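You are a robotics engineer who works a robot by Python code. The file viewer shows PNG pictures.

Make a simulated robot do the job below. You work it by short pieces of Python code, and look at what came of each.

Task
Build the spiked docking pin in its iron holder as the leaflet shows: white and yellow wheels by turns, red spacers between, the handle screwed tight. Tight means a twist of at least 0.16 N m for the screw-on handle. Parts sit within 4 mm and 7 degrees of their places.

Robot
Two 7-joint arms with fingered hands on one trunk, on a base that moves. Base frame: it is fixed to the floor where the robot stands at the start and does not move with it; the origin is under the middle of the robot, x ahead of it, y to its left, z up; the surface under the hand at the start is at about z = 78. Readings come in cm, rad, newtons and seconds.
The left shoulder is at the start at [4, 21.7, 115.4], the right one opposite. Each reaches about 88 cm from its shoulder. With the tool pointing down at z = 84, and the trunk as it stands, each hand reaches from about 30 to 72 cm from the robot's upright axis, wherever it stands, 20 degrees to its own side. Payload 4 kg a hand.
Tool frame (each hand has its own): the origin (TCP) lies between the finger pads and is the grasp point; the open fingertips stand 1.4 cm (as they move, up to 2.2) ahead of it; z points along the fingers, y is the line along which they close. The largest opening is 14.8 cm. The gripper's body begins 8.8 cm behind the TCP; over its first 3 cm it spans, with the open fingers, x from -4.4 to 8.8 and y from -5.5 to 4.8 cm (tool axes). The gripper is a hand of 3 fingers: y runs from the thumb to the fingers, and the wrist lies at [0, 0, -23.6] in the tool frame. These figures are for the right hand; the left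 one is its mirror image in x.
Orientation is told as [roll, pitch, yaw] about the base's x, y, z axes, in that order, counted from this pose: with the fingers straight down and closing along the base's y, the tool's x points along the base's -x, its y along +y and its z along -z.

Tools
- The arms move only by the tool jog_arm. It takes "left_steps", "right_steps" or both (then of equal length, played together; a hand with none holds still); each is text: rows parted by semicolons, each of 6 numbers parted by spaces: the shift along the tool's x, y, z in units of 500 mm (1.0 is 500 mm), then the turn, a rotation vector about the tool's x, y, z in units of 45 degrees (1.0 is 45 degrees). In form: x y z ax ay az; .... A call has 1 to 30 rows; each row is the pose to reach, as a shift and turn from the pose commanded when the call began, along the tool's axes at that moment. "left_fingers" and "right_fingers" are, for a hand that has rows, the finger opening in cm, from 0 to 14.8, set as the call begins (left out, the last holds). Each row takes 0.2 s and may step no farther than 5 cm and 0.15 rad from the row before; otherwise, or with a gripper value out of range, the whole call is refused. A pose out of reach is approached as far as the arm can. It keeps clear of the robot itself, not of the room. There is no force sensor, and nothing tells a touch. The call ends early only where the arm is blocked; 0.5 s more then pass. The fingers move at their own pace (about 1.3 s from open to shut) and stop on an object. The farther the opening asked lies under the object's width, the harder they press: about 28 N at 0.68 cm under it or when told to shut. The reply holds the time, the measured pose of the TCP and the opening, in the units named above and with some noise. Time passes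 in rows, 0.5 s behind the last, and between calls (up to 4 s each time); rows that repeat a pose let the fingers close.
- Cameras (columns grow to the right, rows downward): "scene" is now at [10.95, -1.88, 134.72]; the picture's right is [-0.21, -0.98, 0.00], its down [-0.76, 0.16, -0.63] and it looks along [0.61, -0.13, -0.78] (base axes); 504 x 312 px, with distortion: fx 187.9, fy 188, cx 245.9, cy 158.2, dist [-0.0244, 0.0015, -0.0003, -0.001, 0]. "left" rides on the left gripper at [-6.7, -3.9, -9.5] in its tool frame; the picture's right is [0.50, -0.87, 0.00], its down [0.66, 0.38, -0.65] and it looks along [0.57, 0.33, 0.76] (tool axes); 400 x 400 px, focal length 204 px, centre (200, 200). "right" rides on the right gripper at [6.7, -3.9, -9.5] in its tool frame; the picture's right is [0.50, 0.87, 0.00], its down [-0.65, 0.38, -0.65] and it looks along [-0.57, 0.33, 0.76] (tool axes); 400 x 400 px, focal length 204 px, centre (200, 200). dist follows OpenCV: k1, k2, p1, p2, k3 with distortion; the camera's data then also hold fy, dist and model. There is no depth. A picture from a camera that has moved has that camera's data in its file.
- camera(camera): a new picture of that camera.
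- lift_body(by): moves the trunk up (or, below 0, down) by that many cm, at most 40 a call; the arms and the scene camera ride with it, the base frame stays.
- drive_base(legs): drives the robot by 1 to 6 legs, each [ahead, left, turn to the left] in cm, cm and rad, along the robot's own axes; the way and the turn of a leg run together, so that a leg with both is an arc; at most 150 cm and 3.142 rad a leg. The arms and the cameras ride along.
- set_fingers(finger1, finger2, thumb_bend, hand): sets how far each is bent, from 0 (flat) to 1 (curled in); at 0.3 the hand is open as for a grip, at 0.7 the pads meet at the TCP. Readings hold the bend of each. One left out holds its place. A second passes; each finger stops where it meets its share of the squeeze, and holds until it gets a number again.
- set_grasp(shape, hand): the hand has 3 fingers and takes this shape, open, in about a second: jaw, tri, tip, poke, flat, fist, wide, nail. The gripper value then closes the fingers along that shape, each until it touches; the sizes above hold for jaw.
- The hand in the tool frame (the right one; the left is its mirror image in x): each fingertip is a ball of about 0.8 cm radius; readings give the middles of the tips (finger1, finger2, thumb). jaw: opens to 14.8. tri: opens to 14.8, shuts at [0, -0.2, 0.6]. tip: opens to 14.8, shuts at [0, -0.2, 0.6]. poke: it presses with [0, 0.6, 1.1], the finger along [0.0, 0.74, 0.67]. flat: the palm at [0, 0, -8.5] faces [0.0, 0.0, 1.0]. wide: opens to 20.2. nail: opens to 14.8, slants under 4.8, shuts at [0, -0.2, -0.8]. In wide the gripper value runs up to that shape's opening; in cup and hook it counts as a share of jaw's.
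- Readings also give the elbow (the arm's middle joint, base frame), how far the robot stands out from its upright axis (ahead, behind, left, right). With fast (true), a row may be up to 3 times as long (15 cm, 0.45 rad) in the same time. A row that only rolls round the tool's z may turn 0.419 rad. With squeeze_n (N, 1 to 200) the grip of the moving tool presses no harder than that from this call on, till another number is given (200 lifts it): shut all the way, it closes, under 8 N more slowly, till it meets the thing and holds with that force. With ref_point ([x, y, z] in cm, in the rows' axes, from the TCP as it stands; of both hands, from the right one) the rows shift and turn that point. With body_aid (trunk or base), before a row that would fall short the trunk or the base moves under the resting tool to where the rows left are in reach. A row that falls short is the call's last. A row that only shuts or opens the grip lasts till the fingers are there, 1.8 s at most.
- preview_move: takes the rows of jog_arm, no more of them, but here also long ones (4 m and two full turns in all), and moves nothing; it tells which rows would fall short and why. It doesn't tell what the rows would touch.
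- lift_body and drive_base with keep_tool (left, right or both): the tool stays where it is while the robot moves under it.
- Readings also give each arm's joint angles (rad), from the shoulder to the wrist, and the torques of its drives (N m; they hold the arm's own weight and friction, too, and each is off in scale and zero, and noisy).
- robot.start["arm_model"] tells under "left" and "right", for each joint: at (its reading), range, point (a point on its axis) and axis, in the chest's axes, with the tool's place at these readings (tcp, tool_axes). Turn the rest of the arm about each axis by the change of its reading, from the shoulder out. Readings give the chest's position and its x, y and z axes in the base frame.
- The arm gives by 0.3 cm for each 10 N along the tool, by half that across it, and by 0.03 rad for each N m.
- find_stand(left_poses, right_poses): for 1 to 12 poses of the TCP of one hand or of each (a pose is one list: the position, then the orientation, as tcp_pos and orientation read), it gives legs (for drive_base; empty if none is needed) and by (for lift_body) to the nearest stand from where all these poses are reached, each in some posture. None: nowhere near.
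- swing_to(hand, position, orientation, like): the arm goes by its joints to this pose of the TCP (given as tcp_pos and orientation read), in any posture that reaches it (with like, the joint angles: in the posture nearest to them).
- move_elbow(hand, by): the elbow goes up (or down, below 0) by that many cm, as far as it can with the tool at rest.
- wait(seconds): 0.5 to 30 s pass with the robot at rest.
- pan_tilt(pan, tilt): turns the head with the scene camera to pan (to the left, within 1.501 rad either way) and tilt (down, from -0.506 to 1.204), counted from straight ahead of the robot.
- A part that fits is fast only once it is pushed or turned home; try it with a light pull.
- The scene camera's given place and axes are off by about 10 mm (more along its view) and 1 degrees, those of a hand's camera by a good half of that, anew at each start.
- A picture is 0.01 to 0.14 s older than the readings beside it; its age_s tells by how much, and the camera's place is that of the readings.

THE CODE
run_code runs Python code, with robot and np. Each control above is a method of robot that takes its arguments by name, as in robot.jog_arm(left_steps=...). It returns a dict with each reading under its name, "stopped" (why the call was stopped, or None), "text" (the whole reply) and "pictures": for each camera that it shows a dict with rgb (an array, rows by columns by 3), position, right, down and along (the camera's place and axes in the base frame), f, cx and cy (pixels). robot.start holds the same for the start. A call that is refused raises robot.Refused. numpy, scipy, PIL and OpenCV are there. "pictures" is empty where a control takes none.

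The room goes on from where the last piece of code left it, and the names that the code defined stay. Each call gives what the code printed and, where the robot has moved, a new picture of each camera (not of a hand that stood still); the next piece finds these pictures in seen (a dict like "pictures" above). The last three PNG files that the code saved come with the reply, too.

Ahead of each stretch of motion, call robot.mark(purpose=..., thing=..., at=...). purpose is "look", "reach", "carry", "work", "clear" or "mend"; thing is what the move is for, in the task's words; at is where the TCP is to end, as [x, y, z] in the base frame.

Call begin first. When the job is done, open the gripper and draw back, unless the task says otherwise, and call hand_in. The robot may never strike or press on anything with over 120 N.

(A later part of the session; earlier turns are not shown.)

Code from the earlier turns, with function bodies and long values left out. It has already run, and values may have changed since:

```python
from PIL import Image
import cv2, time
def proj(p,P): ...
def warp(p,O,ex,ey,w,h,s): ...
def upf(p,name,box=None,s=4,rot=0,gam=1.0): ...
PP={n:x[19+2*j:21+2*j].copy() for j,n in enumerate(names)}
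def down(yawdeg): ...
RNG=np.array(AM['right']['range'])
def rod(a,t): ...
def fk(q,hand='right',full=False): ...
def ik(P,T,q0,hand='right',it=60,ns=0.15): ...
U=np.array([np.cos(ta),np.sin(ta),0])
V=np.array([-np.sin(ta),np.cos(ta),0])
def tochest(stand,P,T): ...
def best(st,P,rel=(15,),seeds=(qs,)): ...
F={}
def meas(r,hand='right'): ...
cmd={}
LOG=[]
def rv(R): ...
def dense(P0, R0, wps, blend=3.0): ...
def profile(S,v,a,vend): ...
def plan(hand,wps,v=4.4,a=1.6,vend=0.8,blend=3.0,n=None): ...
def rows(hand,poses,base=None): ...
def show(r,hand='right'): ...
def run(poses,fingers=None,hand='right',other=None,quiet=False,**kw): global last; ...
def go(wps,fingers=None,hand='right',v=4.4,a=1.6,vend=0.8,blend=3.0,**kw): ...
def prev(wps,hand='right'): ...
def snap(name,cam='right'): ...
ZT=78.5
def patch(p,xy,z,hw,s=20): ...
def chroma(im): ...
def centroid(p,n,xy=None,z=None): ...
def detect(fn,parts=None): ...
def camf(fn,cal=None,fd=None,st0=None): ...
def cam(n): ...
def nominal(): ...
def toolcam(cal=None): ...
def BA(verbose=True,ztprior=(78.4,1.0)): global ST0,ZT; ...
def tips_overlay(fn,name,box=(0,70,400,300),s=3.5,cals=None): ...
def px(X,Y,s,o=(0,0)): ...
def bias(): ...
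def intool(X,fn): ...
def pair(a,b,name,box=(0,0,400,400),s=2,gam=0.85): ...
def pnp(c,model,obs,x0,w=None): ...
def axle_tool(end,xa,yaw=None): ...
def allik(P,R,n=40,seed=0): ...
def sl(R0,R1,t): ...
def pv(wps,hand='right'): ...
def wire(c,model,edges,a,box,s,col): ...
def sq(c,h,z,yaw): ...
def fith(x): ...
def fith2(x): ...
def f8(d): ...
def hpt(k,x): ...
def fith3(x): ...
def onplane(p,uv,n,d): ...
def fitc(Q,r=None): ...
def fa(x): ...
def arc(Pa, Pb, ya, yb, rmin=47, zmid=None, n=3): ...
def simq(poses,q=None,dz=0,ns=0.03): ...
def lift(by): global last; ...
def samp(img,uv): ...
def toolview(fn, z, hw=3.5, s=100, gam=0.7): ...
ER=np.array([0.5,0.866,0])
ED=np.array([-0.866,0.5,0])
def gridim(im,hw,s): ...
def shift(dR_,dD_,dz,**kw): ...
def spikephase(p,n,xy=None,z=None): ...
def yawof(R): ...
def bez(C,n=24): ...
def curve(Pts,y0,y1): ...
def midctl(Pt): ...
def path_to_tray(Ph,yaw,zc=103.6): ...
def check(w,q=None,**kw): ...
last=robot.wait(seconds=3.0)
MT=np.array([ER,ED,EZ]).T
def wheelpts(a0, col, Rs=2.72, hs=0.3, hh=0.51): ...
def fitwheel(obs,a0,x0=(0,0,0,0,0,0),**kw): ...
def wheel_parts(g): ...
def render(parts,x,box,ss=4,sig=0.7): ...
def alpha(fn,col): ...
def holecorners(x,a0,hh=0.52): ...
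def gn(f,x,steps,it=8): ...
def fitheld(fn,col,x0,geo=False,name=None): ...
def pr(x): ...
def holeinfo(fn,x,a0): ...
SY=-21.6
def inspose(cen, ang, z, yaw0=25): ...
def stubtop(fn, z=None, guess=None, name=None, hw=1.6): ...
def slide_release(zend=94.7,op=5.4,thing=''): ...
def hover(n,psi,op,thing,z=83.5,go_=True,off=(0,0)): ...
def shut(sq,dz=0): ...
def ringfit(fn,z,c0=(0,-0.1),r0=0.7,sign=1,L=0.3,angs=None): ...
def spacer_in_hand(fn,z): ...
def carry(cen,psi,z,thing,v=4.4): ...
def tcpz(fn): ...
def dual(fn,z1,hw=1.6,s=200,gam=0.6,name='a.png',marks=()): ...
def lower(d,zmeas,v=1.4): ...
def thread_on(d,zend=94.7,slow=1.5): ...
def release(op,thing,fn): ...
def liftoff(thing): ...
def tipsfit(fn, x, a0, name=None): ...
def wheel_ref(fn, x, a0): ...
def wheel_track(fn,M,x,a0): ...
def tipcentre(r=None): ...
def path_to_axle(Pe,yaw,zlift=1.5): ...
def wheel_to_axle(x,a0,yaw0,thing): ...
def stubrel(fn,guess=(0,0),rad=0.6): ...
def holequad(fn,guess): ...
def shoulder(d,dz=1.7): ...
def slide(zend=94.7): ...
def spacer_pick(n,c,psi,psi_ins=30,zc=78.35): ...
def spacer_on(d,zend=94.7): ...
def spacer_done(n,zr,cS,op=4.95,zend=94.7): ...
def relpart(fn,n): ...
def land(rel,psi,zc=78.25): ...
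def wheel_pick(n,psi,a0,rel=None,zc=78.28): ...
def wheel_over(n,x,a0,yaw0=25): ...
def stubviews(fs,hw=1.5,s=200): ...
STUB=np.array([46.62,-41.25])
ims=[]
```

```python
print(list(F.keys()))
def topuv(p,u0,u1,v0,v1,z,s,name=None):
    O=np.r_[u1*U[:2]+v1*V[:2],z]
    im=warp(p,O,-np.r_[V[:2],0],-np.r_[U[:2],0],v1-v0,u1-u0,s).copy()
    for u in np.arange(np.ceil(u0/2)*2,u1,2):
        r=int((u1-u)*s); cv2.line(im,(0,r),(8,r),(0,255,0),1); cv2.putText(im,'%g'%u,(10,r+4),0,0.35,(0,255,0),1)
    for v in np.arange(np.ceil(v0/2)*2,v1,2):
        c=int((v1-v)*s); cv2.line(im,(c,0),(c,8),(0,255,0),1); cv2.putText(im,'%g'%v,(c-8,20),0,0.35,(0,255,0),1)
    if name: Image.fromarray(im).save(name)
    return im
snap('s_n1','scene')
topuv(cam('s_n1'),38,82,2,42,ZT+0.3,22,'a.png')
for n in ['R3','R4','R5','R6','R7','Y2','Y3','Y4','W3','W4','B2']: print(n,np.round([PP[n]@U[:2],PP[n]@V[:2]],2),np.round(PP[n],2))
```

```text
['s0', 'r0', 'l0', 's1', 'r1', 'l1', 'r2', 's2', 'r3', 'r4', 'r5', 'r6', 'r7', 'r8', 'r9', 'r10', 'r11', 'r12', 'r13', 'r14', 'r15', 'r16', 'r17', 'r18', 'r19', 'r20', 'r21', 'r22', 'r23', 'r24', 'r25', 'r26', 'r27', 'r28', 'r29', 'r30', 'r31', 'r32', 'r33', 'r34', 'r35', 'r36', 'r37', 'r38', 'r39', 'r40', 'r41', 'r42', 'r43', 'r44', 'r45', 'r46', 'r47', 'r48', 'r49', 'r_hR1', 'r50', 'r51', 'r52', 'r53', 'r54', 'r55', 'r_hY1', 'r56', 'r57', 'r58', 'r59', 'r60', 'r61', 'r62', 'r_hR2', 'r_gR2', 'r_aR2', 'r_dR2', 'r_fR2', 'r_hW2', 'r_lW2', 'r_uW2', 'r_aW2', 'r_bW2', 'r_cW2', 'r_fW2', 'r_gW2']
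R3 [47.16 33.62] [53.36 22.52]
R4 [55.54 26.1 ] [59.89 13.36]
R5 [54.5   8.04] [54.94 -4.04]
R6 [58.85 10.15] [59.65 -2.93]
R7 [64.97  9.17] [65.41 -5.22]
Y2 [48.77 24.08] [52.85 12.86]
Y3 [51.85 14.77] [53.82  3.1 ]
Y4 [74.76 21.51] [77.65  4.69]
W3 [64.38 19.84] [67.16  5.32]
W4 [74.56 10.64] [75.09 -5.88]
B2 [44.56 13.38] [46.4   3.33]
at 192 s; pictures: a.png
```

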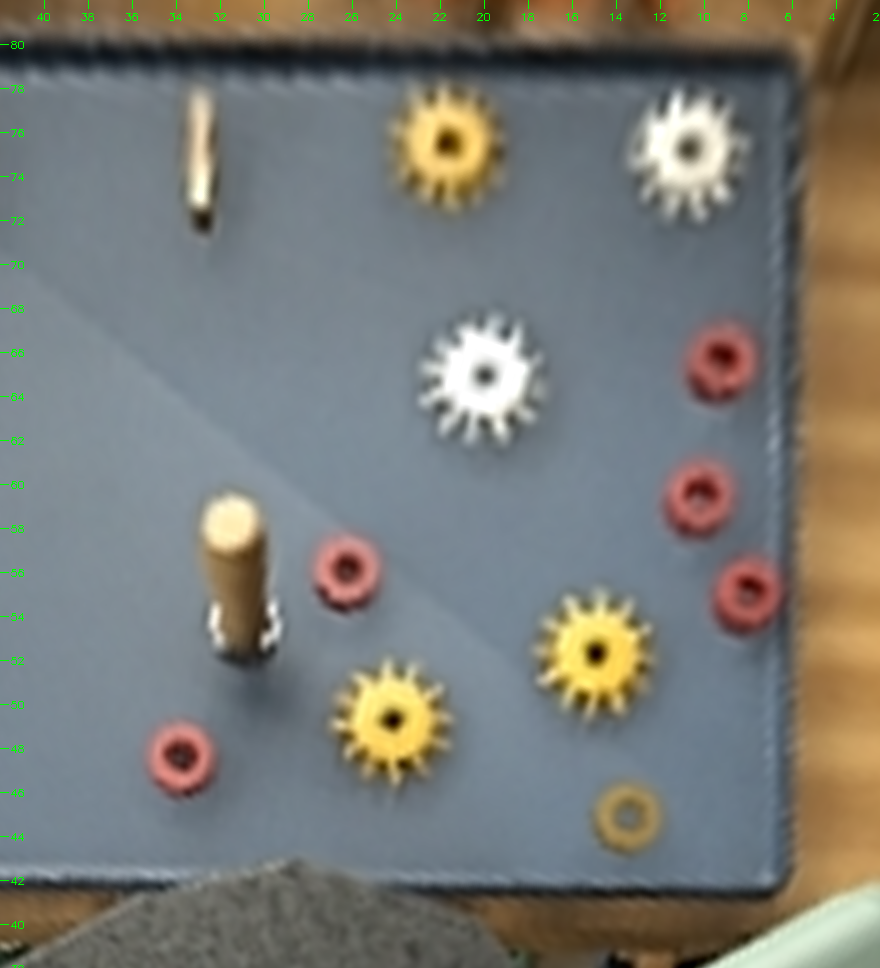

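```python
HX=np.array([58.1,18.3])
def sideview(fn,xy,z0,z1,hw,s=40,gam=0.8):
    p=dict(cam(fn)); p['rgb']=255*(p['rgb']/255.)**gam; d=np.r_[xy-p['position'][:2],0]; d/=np.linalg.norm(d); ex=np.array([d[1],-d[0],0])
    im=warp(p,np.r_[xy,z1]-hw*ex,ex,[0,0,-1],2*hw,z1-z0,s).copy()
    for z in np.arange(np.ceil(z0),z1):
        r=int((z1-z)*s); cv2.line(im,(0,r),(10,r),(0,255,0),1); cv2.putText(im,'%g'%z,(12,r+4),0,0.35,(0,255,0),1)
    cv2.line(im,(int(hw*s),0),(int(hw*s),12),(0,255,0),1); cv2.putText(im,fn,(30,14),0,0.45,(255,255,0),1)
    return im
cand=[]
for fn in F:
    if fn[0]!='r': continue
    p=cam(fn); P=np.array([np.r_[HX,z] for z in (78.5,87.5)]); 
    if ((P-p['position'])@p['along']).min()<1: continue
    uv=proj(p,P)
    if uv.min()>8 and uv.max()<392: cand.append((round(float(np.linalg.norm(uv[0]-uv[1])),1),fn,np.round(p['position'],1)))
cand.sort(reverse=True,key=lambda c:c[0]); 
for c in cand[:25]: print(c)
```

```text
(103.1, 'r_uW2', array([79.6, 15.5, 90.8]))
(81.8, 'r_hW2', array([79.6, 15.6, 93.9]))
(38.6, 'r49', array([ 41.7, -46.2, 104. ]))
(37.9, 'r_fW2', array([ 41.8, -46.3, 104.2]))
(37.9, 'r_gW2', array([ 41.9, -46.3, 104.2]))
(37.0, 'r0', array([ 35.3, -34.6, 111.4]))
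(36.9, 'r62', array([ 47.3, -48.6, 104.2]))
(36.6, 'r54', array([ 42.5, -47.2, 104.2]))
(36.6, 'r55', array([ 42.5, -47.2, 104.2]))
(36.5, 'r_dR2', array([ 42.3, -47.1, 104. ]))
(36.5, 'r_fR2', array([ 42.3, -47.1, 104. ]))
(36.3, 'r26', array([ 42.2, -47.2, 104.5]))
(36.1, 'r27', array([ 42.3, -47.5, 104.5]))
(33.3, 'r48', array([ 41.7, -46.3, 109.5]))
(33.3, 'r_cW2', array([ 41.9, -46.2, 109.1]))
(32.2, 'r61', array([ 47.3, -48.7, 109.4]))
(32.1, 'r47', array([ 41.7, -46.1, 111. ]))
(31.6, 'r46', array([ 41.9, -46.1, 111.7]))
(31.6, 'r_bW2', array([ 41.6, -46.2, 111.1]))
(31.3, 'r53', array([ 42.5, -47.1, 110.2]))
(31.1, 'r1', array([ 58.4,   2.7, 111.4]))
(31.1, 'r25', array([ 42.2, -47.5, 110.3]))
(31.0, 'r60', array([ 47.2, -48.6, 111. ]))
(30.3, 'r24', array([ 42.4, -47.4, 111.5]))
(29.6, 'r12', array([ 48. , -34.8, 114.6]))
at 192 s; pictures: none, as the robot has not moved
```

```python
Image.fromarray(np.hstack([sideview(f,HX,77.5,89,3,60) for f in ('r_uW2','r_hW2','r_gW2','r49')])).save('a.png')
upf(F['r_uW2'],'b.png',None,2.5,gam=0.8)
print(last['right_fingertips'])
for c,r in LOG[-40:]: print(round(r['right_gripper_width'],2),np.round(np.array(r['right_fingertips'])[2],2),end=' | ')
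```

```text
[[3.48, 2.01, 0.19], [-3.55, 2.12, 0.14], [-0.05, -4.11, 0.14]]
3.27 [-0.07 -3.3  -0.74] | 3.14 [ 0.04 -3.43 -0.72] | 3.14 [-0.06 -3.33 -0.66] | 3.14 [-0.06 -3.33 -0.66] | 3.14 [-0.06 -3.33 -0.66] | 3.14 [-0.06 -3.33 -0.66] | 3.14 [-0.06 -3.33 -0.66] | 5.35 [ 0.04 -3.46 -0.52] | 4.07 [-0.03 -2.84 -0.79] | 4.07 [-0.03 -2.84 -0.79] | 2.53 [ 0.01 -2.1  -0.82] | 2.42 [ 0.01 -2.1  -0.82] | 2.43 [ 0.01 -2.1  -0.82] | 2.52 [-0.03 -2.09 -0.89] | 4.95 [-0.05 -3.25 -0.66] | 4.93 [-0.05 -3.25 -0.66] | 4.94 [-0.05 -3.25 -0.66] | 3.92 [-0.09 -2.9  -0.71] | 2.92 [ 0.01 -2.76 -0.58] | 3.23 [-0.04 -2.84 -0.63] | 3.23 [-0.04 -2.84 -0.63] | 3.27 [-0.04 -2.84 -0.63] | 3.27 [-0.04 -2.84 -0.63] | 4.96 [ 0.06 -3.29 -0.78] | 4.98 [ 0.06 -3.29 -0.78] | 4.96 [ 0.06 -3.29 -0.78] | 2.51 [-0.01 -2.35 -0.94] | 2.48 [ 0.01 -2.21 -0.87] | 2.52 [ 0.01 -2.21 -0.87] | 4.91 [-0.03 -3.32 -0.66] | 4.91 [-0.03 -3.32 -0.66] | 4.9 [-0.03 -3.32 -0.66] | 4.0 [-0.02 -3.   -0.76] | 3.43 [ 0.   -3.37 -0.69] | 3.07 [-0.02 -3.39 -0.65] | 3.07 [-0.02 -3.39 -0.65] | 3.07 [-0.02 -3.39 -0.65] | 3.07 [-0.02 -3.39 -0.65] | 4.89 [-0.05 -3.22 -0.72] | 6.37 [-0.05 -4.11  0.14] |
at 192 s; pictures: a.png, b.png
```

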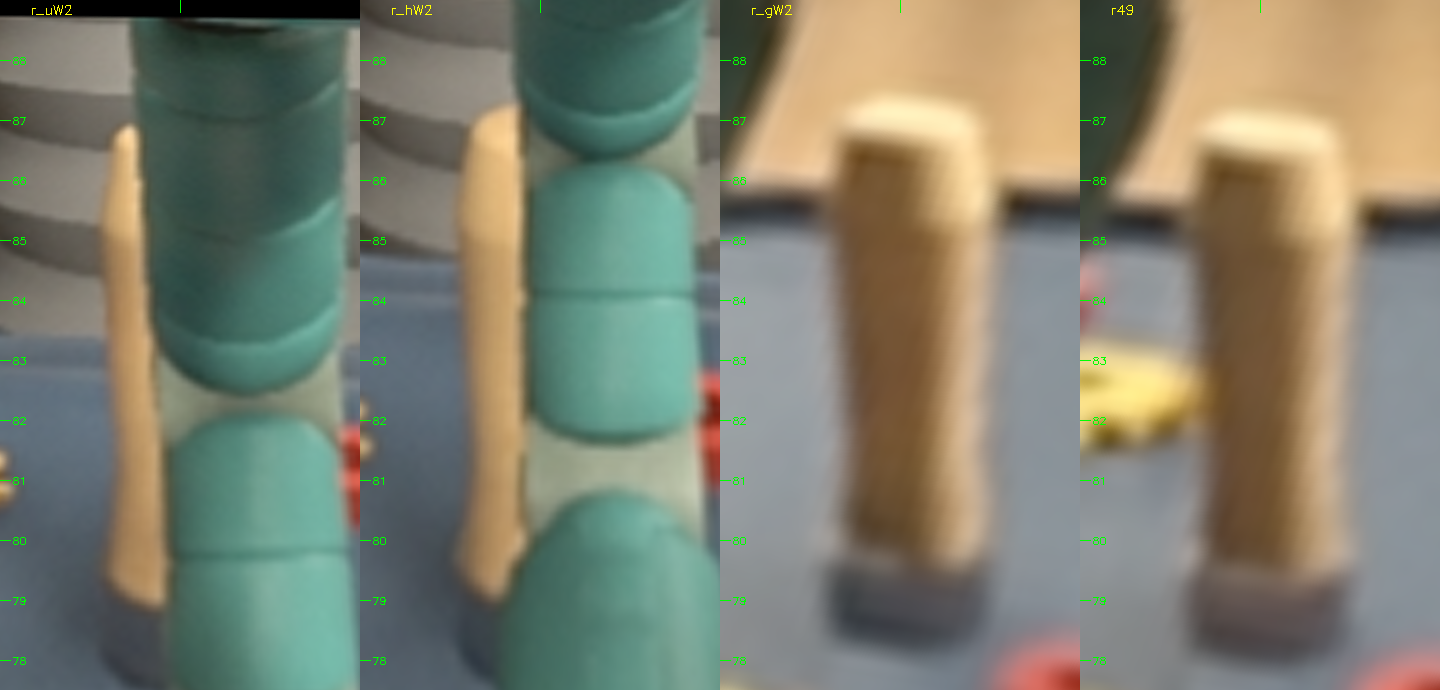

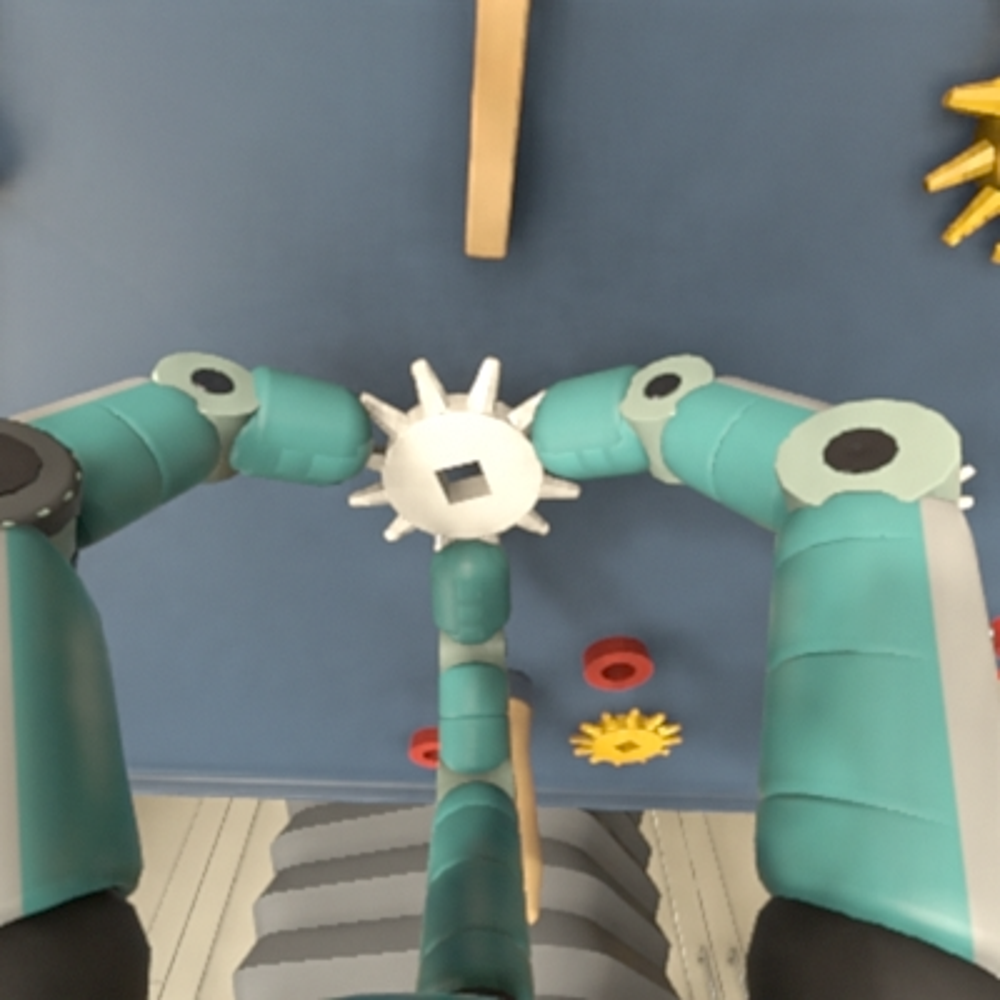

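```python
def hclear(ps,drop=1.0,rf=8.0):
    # least gap between the upright handle and the fingers (as upright slabs) along the poses
    g=99
    for P,R in ps:
        if P[2]-drop>87.6: continue
        y=yawof(R); d=HX-P[:2]
        for az in (270,150,30):
            e=np.array([np.cos(np.radians(y+az)),np.sin(np.radians(y+az))]); t=np.clip(d@e,0,rf); g=min(g,np.linalg.norm(d-t*e)-1.2-1.4)
        if P[2]+6.5<87.6:
            e=np.array([np.cos(np.radians(y+210)),np.sin(np.radians(y+210))]); t=np.clip(d@e,0,9.5); g=min(g,np.linalg.norm(d-t*e)-2.5-1.4)
    return round(float(g),2)
def path_down(Ph,yaw,zv=92,zc=103.6):
    P0,R0=cmd['right']; y0=yawof(R0); A=np.r_[P0[:2],max(zc,P0[2])]; Ph=np.array(Ph,float); B=np.r_[Ph[:2],zv]
    pts=bez([A,A+[0,0,6],midctl(Ph),B+[0,0,10]-2*V,B])
    return [(A,R0)]*int(P0[2]<zc)+curve(pts,y0,yaw)[1:]+[(Ph,down(yaw))]
def path_up(Pe,yaw,zv=90):
    P0,R0=cmd['right']; y0=yawof(R0); A=np.r_[P0[:2],zv]; Pe=np.array(Pe,float)
    pts=bez([A,A+[0,0,13],midctl(A)+[0,0,2],Pe+[1.5,3,3],Pe])
    return [(A,R0)]+curve(pts,y0,yaw)[1:]
def hover2(n,psi,op,thing,z=84.5,go_=True,off=(0,0),zv=91,drop=1.0):
    w=path_down(np.r_[PP[n]+off,z],psi,zv); check(w); hc=hclear(plan('right',w,blend=2,v=1.0),drop); print('handle gap',hc)
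    if not go_: return
    assert hc>1.0
    robot.mark(purpose='reach',thing=thing,at=[float(PP[n][0]),float(PP[n][1]),78.6])
    go(w,fingers=op,blend=2,vend=0.6); fn='r_h'+n; snap(fn); print(last['right_fingertips'])
    c=centroid(cam(fn),n); print(n,PP[n],c)
    upf(F[fn],'a.png',(0,0,400,400),2.5,gam=0.8); return c
hover2('R3',-10.5,3.9,'red spacer',go_=False)
```

```text
rows 23 margins [1.25 0.52 0.93 0.15 0.29 0.53 0.07] err 0.0 umax 57.9 z near handle 84.5 qend [ 1.17  0.67 -1.52  2.21 -2.58  1.95  2.93] every row is in reach
handle gap 2.83
at 192 s; pictures: scene
```

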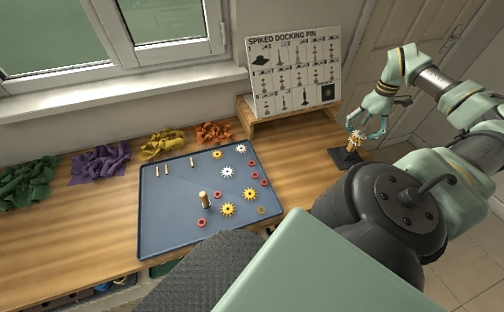

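```python
c=hover2('R3',0,3.9,'red spacer'); rel=relpart('r_hR3','R3')
```

```text
rows 23 margins [1.25 0.52 0.93 0.15 0.3  0.53 0.24] err 0.0 umax 57.9 z near handle 84.5 qend [ 1.18  0.67 -1.53  2.21 -2.57  1.93  2.76] every row is in reach
handle gap 2.14
t197.6 right [53.37 22.59 84.56] [ 0.  -0.1  0. ] w 3.92 err [0.01 0.07 0.06] [ 0.   -0.11  0.  ] q [1.201, 0.668, -1.566, 2.234, -2.564, 1.915, 2.8] tq [19.55, 1.21, 7.55, 1.51, 0.18, -0.14, 0.16] cz 120.43 
[[2.41, 1.44, -0.77], [-2.35, 1.41, -0.76], [0.04, -2.74, -0.77]]
R3 [53.36008786 22.52217107] (array([53.49055789, 22.67823218]), np.float64(78.94773619627087), np.float64(1.4836147960171173))
R3 rel [0.01 0.03] via world [0.12 0.09]
at 198 s; pictures: scene, right, a.png
```

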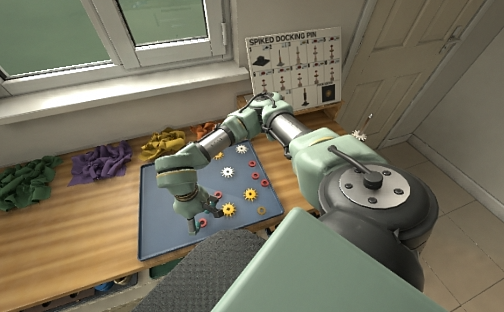

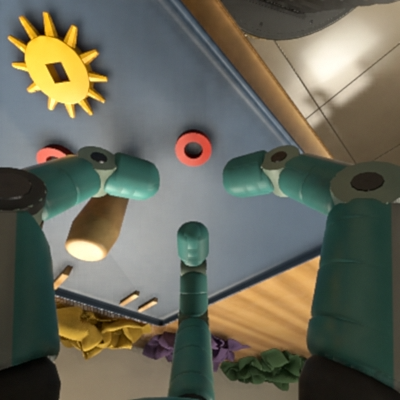

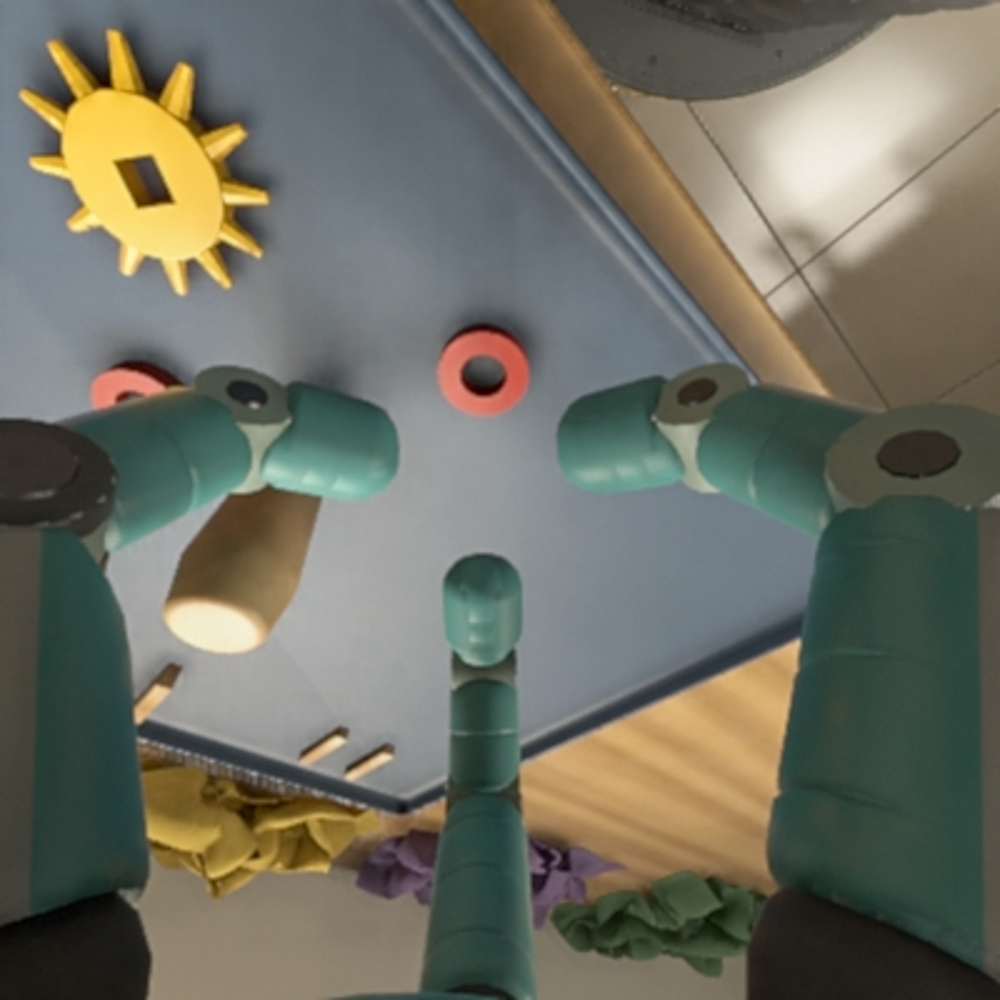

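```python
p=dict(cam('r_hR3')); p['rgb']=255*(p['rgb']/255.)**0.7
a=topuv(p,39,53,20,42,ZT,45); Image.fromarray(a).save('a.png')
hw=8;s=55
Image.fromarray(gridim(toolview('r_hR3',-0.9,hw,s),hw,s)).save('b.png')
print(ER,ED, RNG[6])
```

```text
[0.5   0.866 0.   ] [-0.866  0.5    0.   ] [-3.00197  3.00197]
at 198 s; pictures: a.png, b.png
```

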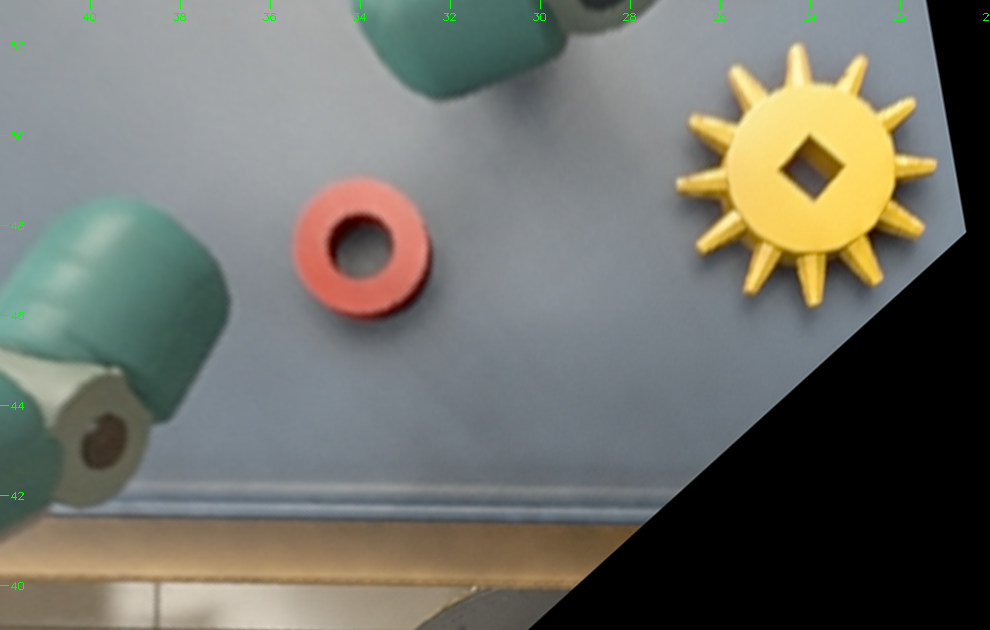

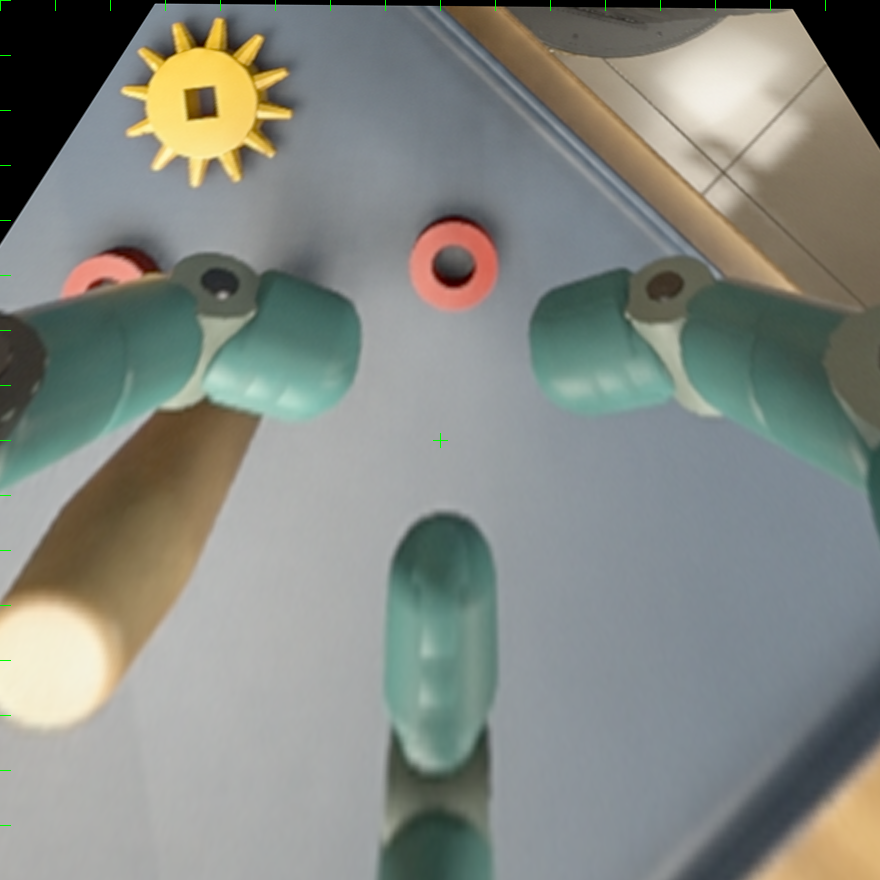

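```python
def land2(rel,psi,zc,op=None,v=1.8):
    Pg=np.r_[cmd['right'][0][:2]+rel,zc]
    go([(Pg+[0,0,2.0],down(psi)),(Pg,None)],fingers=op,v=v,a=0.7,vend=0.2,blend=1); print(last['right_fingertips'])
    print('ball heights',[round(float(last['right_tcp_pos'][2]-t[2]-ZT),2) for t in last['right_fingertips']])
def carry2(cen,psi,z,thing,zv=90,v=4.4,drop=1.0):
    Pe=np.r_[STUB-(down(psi)@MT@np.r_[cen[:2],0])[:2],z]+[0.05,-0.07,-0.2]
    w=path_up(Pe,psi,zv); check(w); hc=hclear(plan('right',w,blend=2,v=1.0),drop); print('handle gap',hc); assert hc>1.0
    robot.mark(purpose='carry',thing=thing,at=list(map(float,Pe)))
    go(w,v=v,a=0.9,vend=0.5,blend=2); print(last['right_fingertips'])
land2(rel,-4,78.35,op=3.55)
assert last['right_tcp_pos'][2]<78.8
shut(3); fn='r_gR3'; snap(fn); zr=tcpz(fn)-ZT-0.8; cS,r2=spacer_in_hand(fn,zr); upf(F[fn],'a.png',(40,100,360,330),3.5,gam=0.8)
```

```text
t199.5 right [53.43 22.59 78.48] [-0.2  0.  -3.8] w 3.59 err [0.06 0.03 0.13] [-0.17  0.01  0.16] q [1.063, 0.656, -1.592, 2.129, -2.665, 1.827, 2.841] tq [18.75, 1.54, 7.16, 2.86, 0.1, -0.16, 0.29] cz 120.43 
[[2.27, 1.26, -0.85], [-2.17, 1.3, -0.81], [0.02, -2.54, -0.69]]
ball heights [0.83, 0.79, 0.67]
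t200.7 right [53.45 22.57 78.48] [-0.2  0.  -4.1] w 2.5 err [0.08 0.01 0.13] [-0.23  0.02 -0.07] q [1.063, 0.656, -1.592, 2.129, -2.665, 1.827, 2.841] tq [19.17, 0.75, 7.22, 2.99, 0.02, -0.1, 0.25] cz 120.43 
[[1.74, 0.89, -0.86], [-1.82, 1.0, -0.8], [-0.04, -2.05, -0.96]]
ball heights [0.84, 0.78, 0.94]
r_gR3 hole [-0.07 -0.03] 0.709 0.008 outer [-0.08 -0.03] 1.413 0.014
at 201 s; pictures: scene, right, a.png
```

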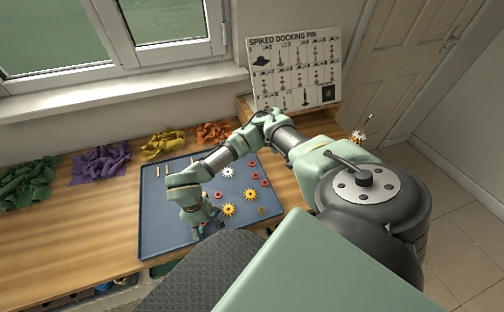

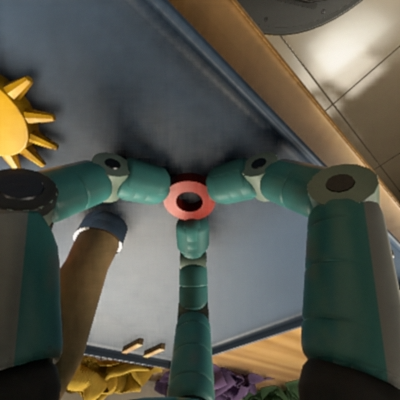

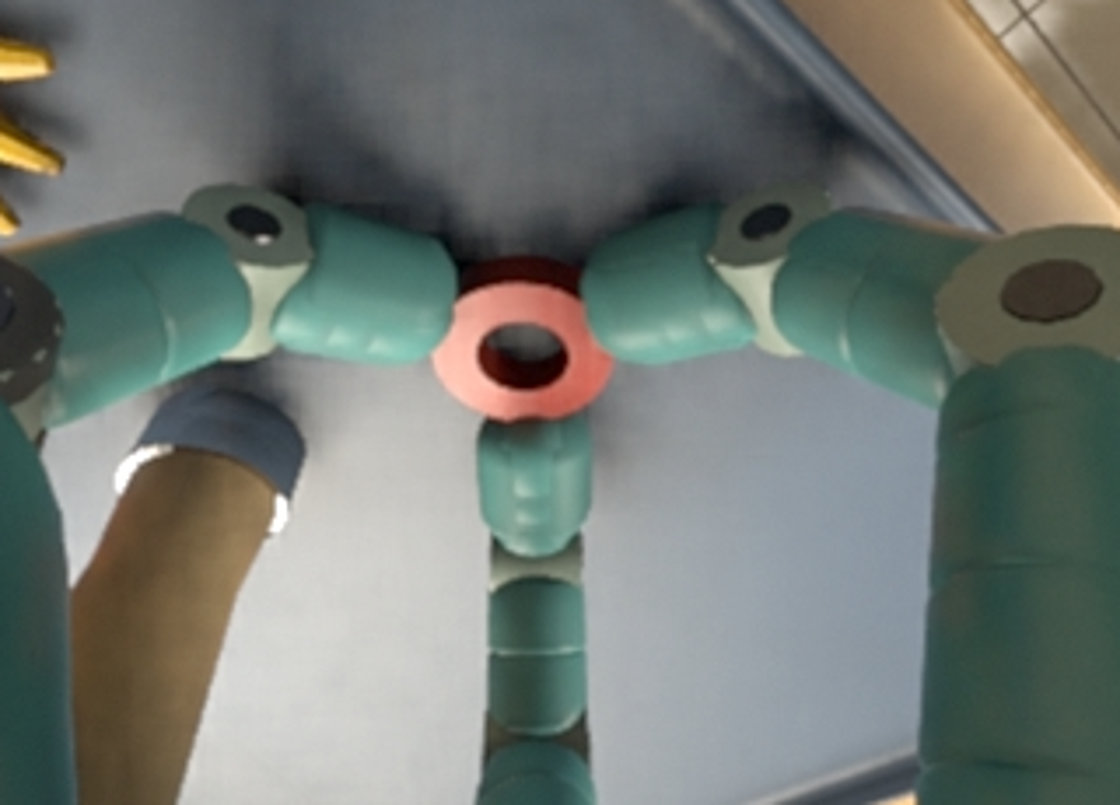

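```python
def spacer_over(n,cS,zr,psi=30,z=105.2,zv=90,drop=1.0):
    carry2(cS,psi,z,'red spacer',zv=zv,drop=drop); fn='r_a'+n; snap(fn); cS,_=spacer_in_hand(fn,zr); rel=stubrel(fn,cS); dual(fn,zr,hw=2.2,s=145,marks=(cS,rel)); return cS,rel
cS,rel=spacer_over('R3',cS,zr)
```

```text
rows 22 margins [1.23 0.54 0.99 0.16 0.22 0.44 0.17] err 0.0 umax 58.2 z near handle 79.4 qend [ 1.42  2.02 -1.26  1.4  -2.3   2.18 -0.04] every row is in reach
handle gap 2.42
t206.8 right [ 46.6  -41.08 105.2 ] [-0.2  0.  29.9] w 2.49 err [-0.02  0.18  0.2 ] [-0.2  -0.11 -0.15] q [1.391, 2.042, -1.243, 1.429, -2.274, 2.169, -0.019] tq [-1.2, 2.83, 8.65, -0.15, 0.07, -0.15, 0.32] cz 120.24 
[[1.74, 0.72, -0.9], [-1.79, 0.9, -0.73], [-0.04, -2.05, -0.96]]
r_aR3 hole [-0.13 -0.04] 0.719 0.01 outer [-0.16 -0.14] 1.327 0.012
r_aR3 stub rel [-0.09 -0.13] score 0.185 z 3.45 world [ 46.62 -41.24]
at 207 s; pictures: scene, right, a.png
```

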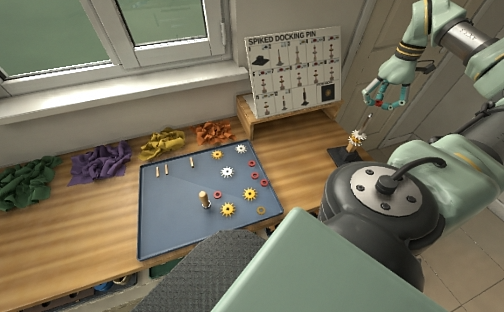

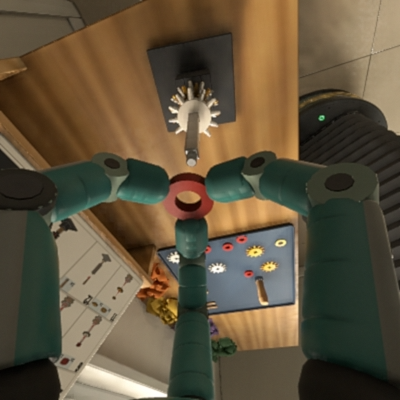

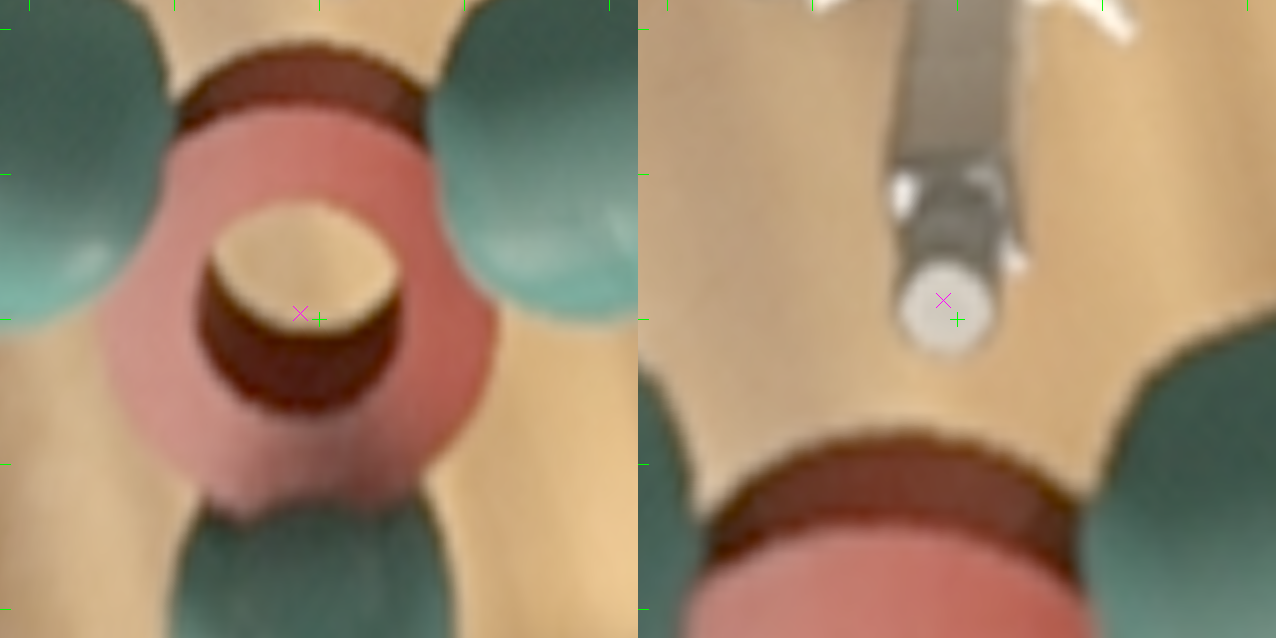

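```python
spacer_on(rel+[0,0.06]-cS,94.7); spacer_done('R3',zr,cS,4.95,94.7)
```

```text
t209.9 right [ 46.4  -41.24  94.9 ] [-0.2  0.  29.9] w 2.49 err [-0.17  0.02  0.2 ] [-0.2  -0.11 -0.15] q [1.689, 2.054, -1.662, 1.464, -2.248, 1.916, 0.127] tq [-2.53, -2.08, 8.55, 0.51, 0.1, -0.28, 0.34] cz 120.46 
[[1.69, 0.86, -0.8], [-1.8, 0.89, -0.82], [-0.04, -2.05, -0.96]]
r_dR3 hole [-0.13 -0.04] 0.722 0.018 outer [-0.14 -0.14] 1.318 0.017
opening 5.0
at 212 s; pictures: scene, right, b.png
```

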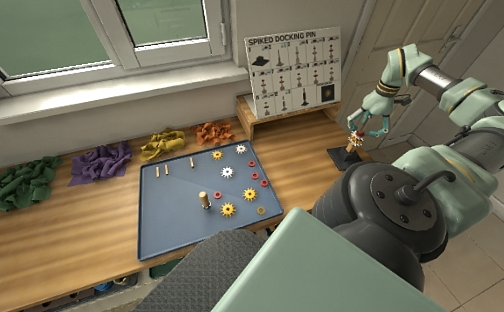

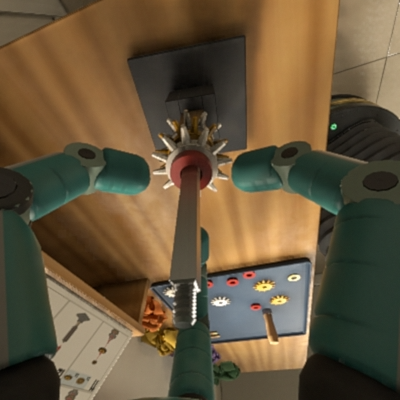

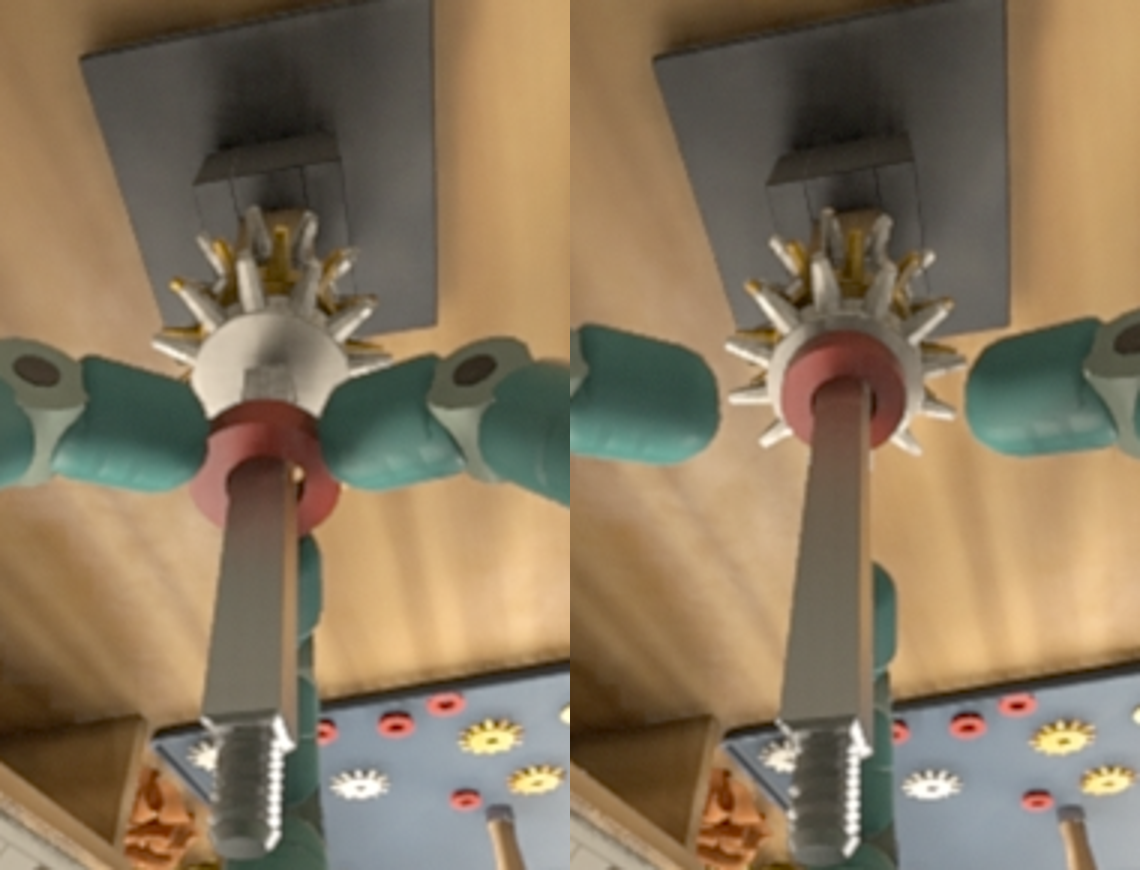

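```python
c=hover2('Y2',66.8,None,'yellow wheel'); rel=relpart('r_hY2','Y2'); print(spikephase(cam('r_hY2'),'Y2',c[0]))
```

```text
rows 21 margins [1.31 0.53 0.93 0.08 0.31 0.63 1.51] err 0.0 umax 57.2 z near handle 84.5 qend [ 1.13  0.97 -1.53  2.34 -2.55  1.83  1.49] every row is in reach
handle gap 3.26
t217.2 right [52.82 12.89 84.6 ] [-0.2  0.1 66.7] w 5.0 err [-0.03  0.03  0.1 ] [-0.14 -0.19 -0.11] q [1.166, 0.972, -1.555, 2.375, -2.546, 1.836, 1.522] tq [16.19, 2.86, 6.7, 2.0, 0.06, -0.21, 0.23] cz 120.13 
[[2.82, 1.62, -0.72], [-2.79, 1.58, -0.66], [-0.01, -3.18, -0.72]]
Y2 [52.84996254 12.86274552] (array([52.93241737, 13.00323979]), np.float64(78.84773619627086), np.float64(2.381321192608051))
Y2 rel [-0.07 -0.03] via world [0.11 0.11]
(np.float64(-8.641233575890977), np.float64(0.14072740168057268))
at 217 s; pictures: scene, right, a.png
```

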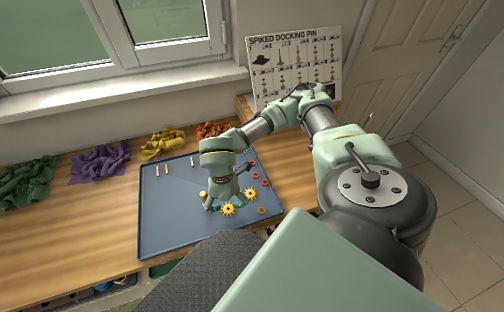

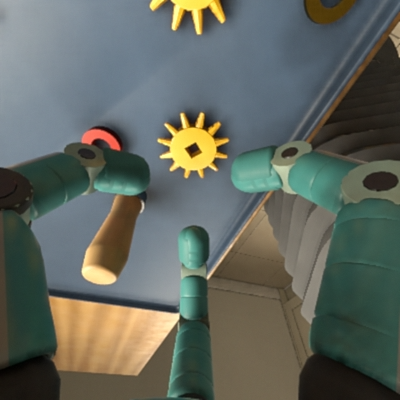

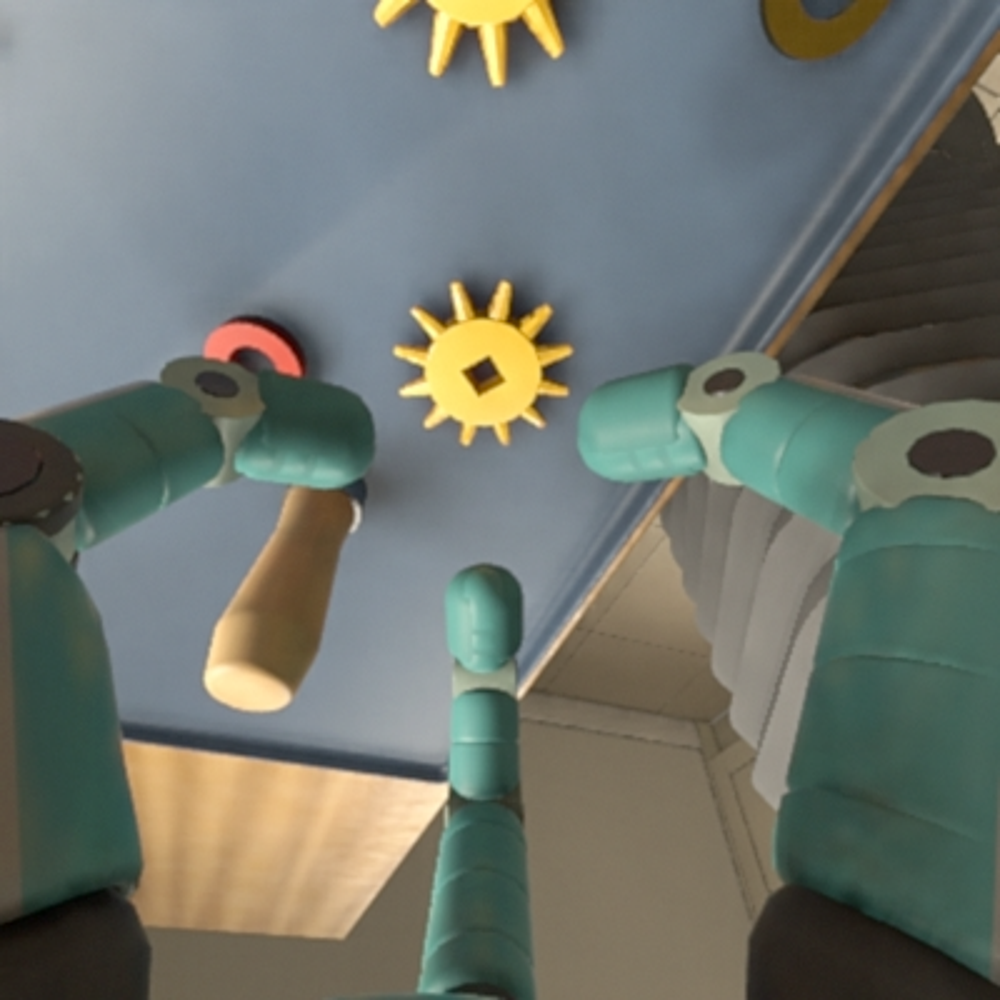

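```python
a0=-30; x=wheel_pick('Y2',66.5,a0,rel=rel)
```

```text
t218.9 right [52.79 12.96 78.57] [-0.2  0.  66.8] w 4.97 err [0.01 0.13 0.29] [-0.07 -0.16  0.25] q [1.026, 0.944, -1.593, 2.272, -2.651, 1.721, 1.534] tq [14.02, 3.42, 5.41, 2.23, 0.11, -0.21, 0.3] cz 120.13 
[[2.82, 1.62, -0.72], [-2.79, 1.58, -0.66], [-0.01, -3.18, -0.72]]
ball heights [0.79, 0.73, 0.79]
on tray [-0.06 -0.07 -0.63] [0.  0.  0.5]
t219.9 right [52.6  13.1  78.64] [-0.2  0.  66.8] w 4.23 err [-0.18  0.27  0.36] [-0.07 -0.16  0.25] q [1.026, 0.944, -1.593, 2.274, -2.651, 1.721, 1.536] tq [15.63, 3.52, 6.14, 1.53, -0.17, -0.1, 0.17] cz 120.13 
[[2.45, 1.3, -0.64], [-2.43, 1.28, -0.77], [-0.01, -3.18, -0.72]]
ball heights [0.78, 0.91, 0.86]
t221.5 right [52.68 12.84 81.73] [-0.2  0.  66.8] w 3.35 err [-0.1   0.01  0.25] [-0.09 -0.21  0.25] q [1.087, 0.962, -1.567, 2.332, -2.608, 1.787, 1.524] tq [16.89, 3.06, 7.28, 2.56, 0.17, -0.08, 0.33] cz 120.07 
[[2.19, 0.91, -0.31], [-2.15, 0.91, -0.45], [0.01, -3.25, -0.68]]
held [-0.36 -0.24 -0.14] [ 1.7 -2.2 -0. ] 0.31 [-0.4  -0.25 -0.48] (array([-0.35460874, -0.25502951, -0.13735248]), np.float64(-30.170153276260965), array([0.98656869, 0.96002227, 0.98724666, 1.00537774]))
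at 222 s; pictures: scene, right, a.png
```

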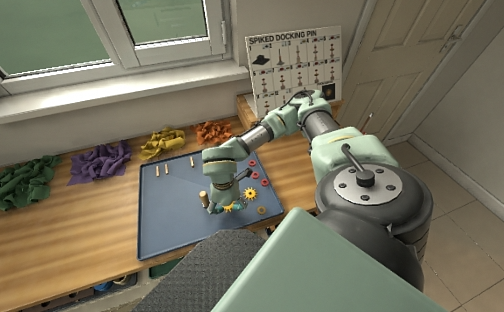

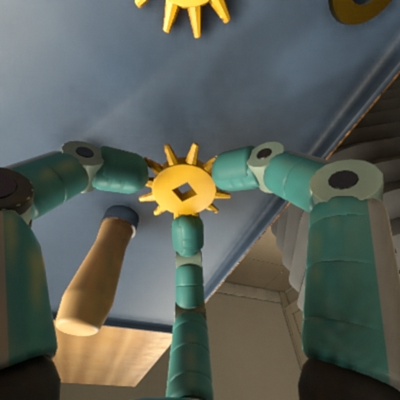

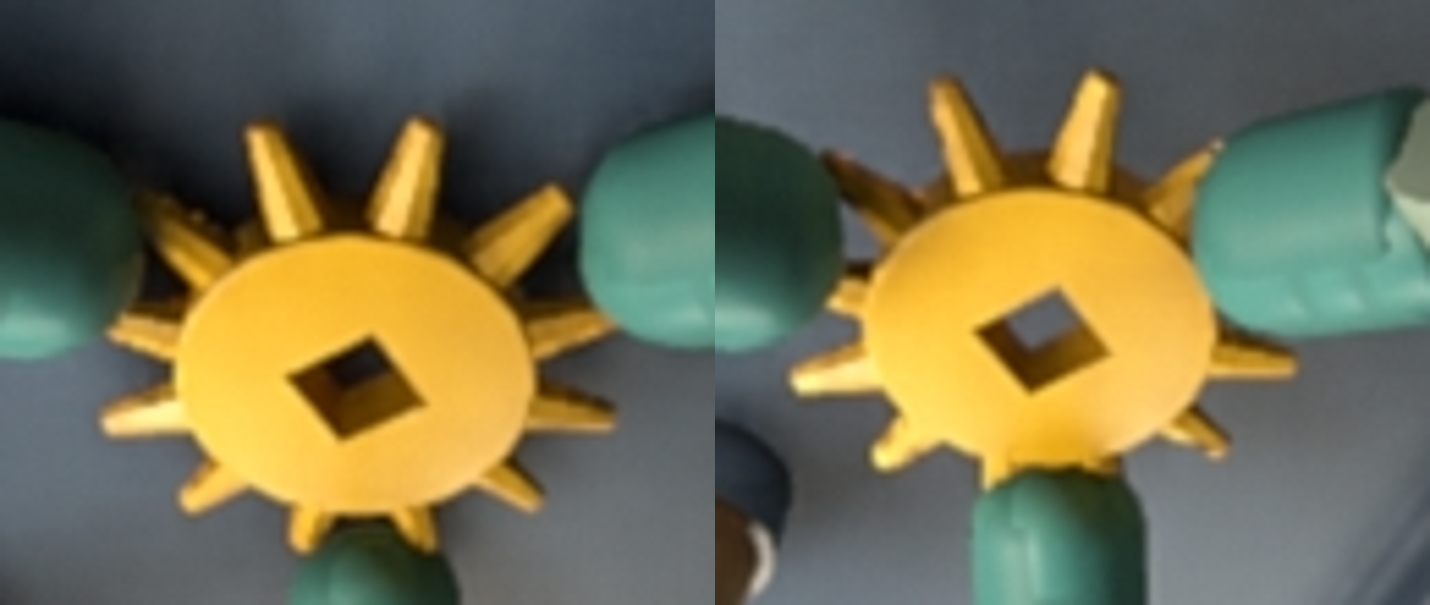

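```python
def wheel_over2(n,x,a0,yaw0=25,zv=89,z=107.2):
    thing={'W':'white wheel','Y':'yellow wheel'}[n[0]]
    ang=a0+np.degrees(x[5]); psi=SY-120+ang; psi=(psi-yaw0+45)%90-45+yaw0; print('psi',psi)
    carry2(x[:2],psi,z,thing,zv=zv,v=4.2); fn='r_a'+n; snap(fn)
    hc,ha,hl=holeinfo(fn,x,a0); print('hole',np.round(hc,2),round(ha,1),np.round(hl,2)); rel=stubrel(fn,x[:2])+[0,0.07]; dual(fn,x[2],hw=2.2,s=145,marks=(hc,rel)); return hc,rel
hc,rel=wheel_over2('Y2',x,a0)
```

```text
psi 8.39845794802028
rows 19 margins [1.35 0.54 1.01 0.08 0.29 0.44 1.49] err 0.0 umax 57.5 z near handle 82.6 qend [ 1.36  2.02 -1.17  1.4  -2.33  2.26  0.3 ] every row is in reach
handle gap 3.3
t227.2 right [ 46.55 -40.84 107.25] [-0.1  0.2  8.6] w 2.77 err [-0.09  0.05  0.25] [-0.08  0.16  0.2 ] q [1.365, 2.033, -1.162, 1.422, -2.334, 2.269, 0.298] tq [-2.18, 3.42, 8.23, -0.68, 0.12, -0.18, 0.26] cz 120.28 
[[2.09, 0.49, -0.18], [-2.05, 0.46, -0.27], [-0.02, -3.14, -0.84]]
hole [-0.46 -0.3  -0.14] -31.2 [1.   0.46 0.91 0.39]
r_aY2 stub rel [-0.02 -0.74] score 0.032 z 5.58 world [ 45.98 -41.31]
at 227 s; pictures: scene, right, a.png
```

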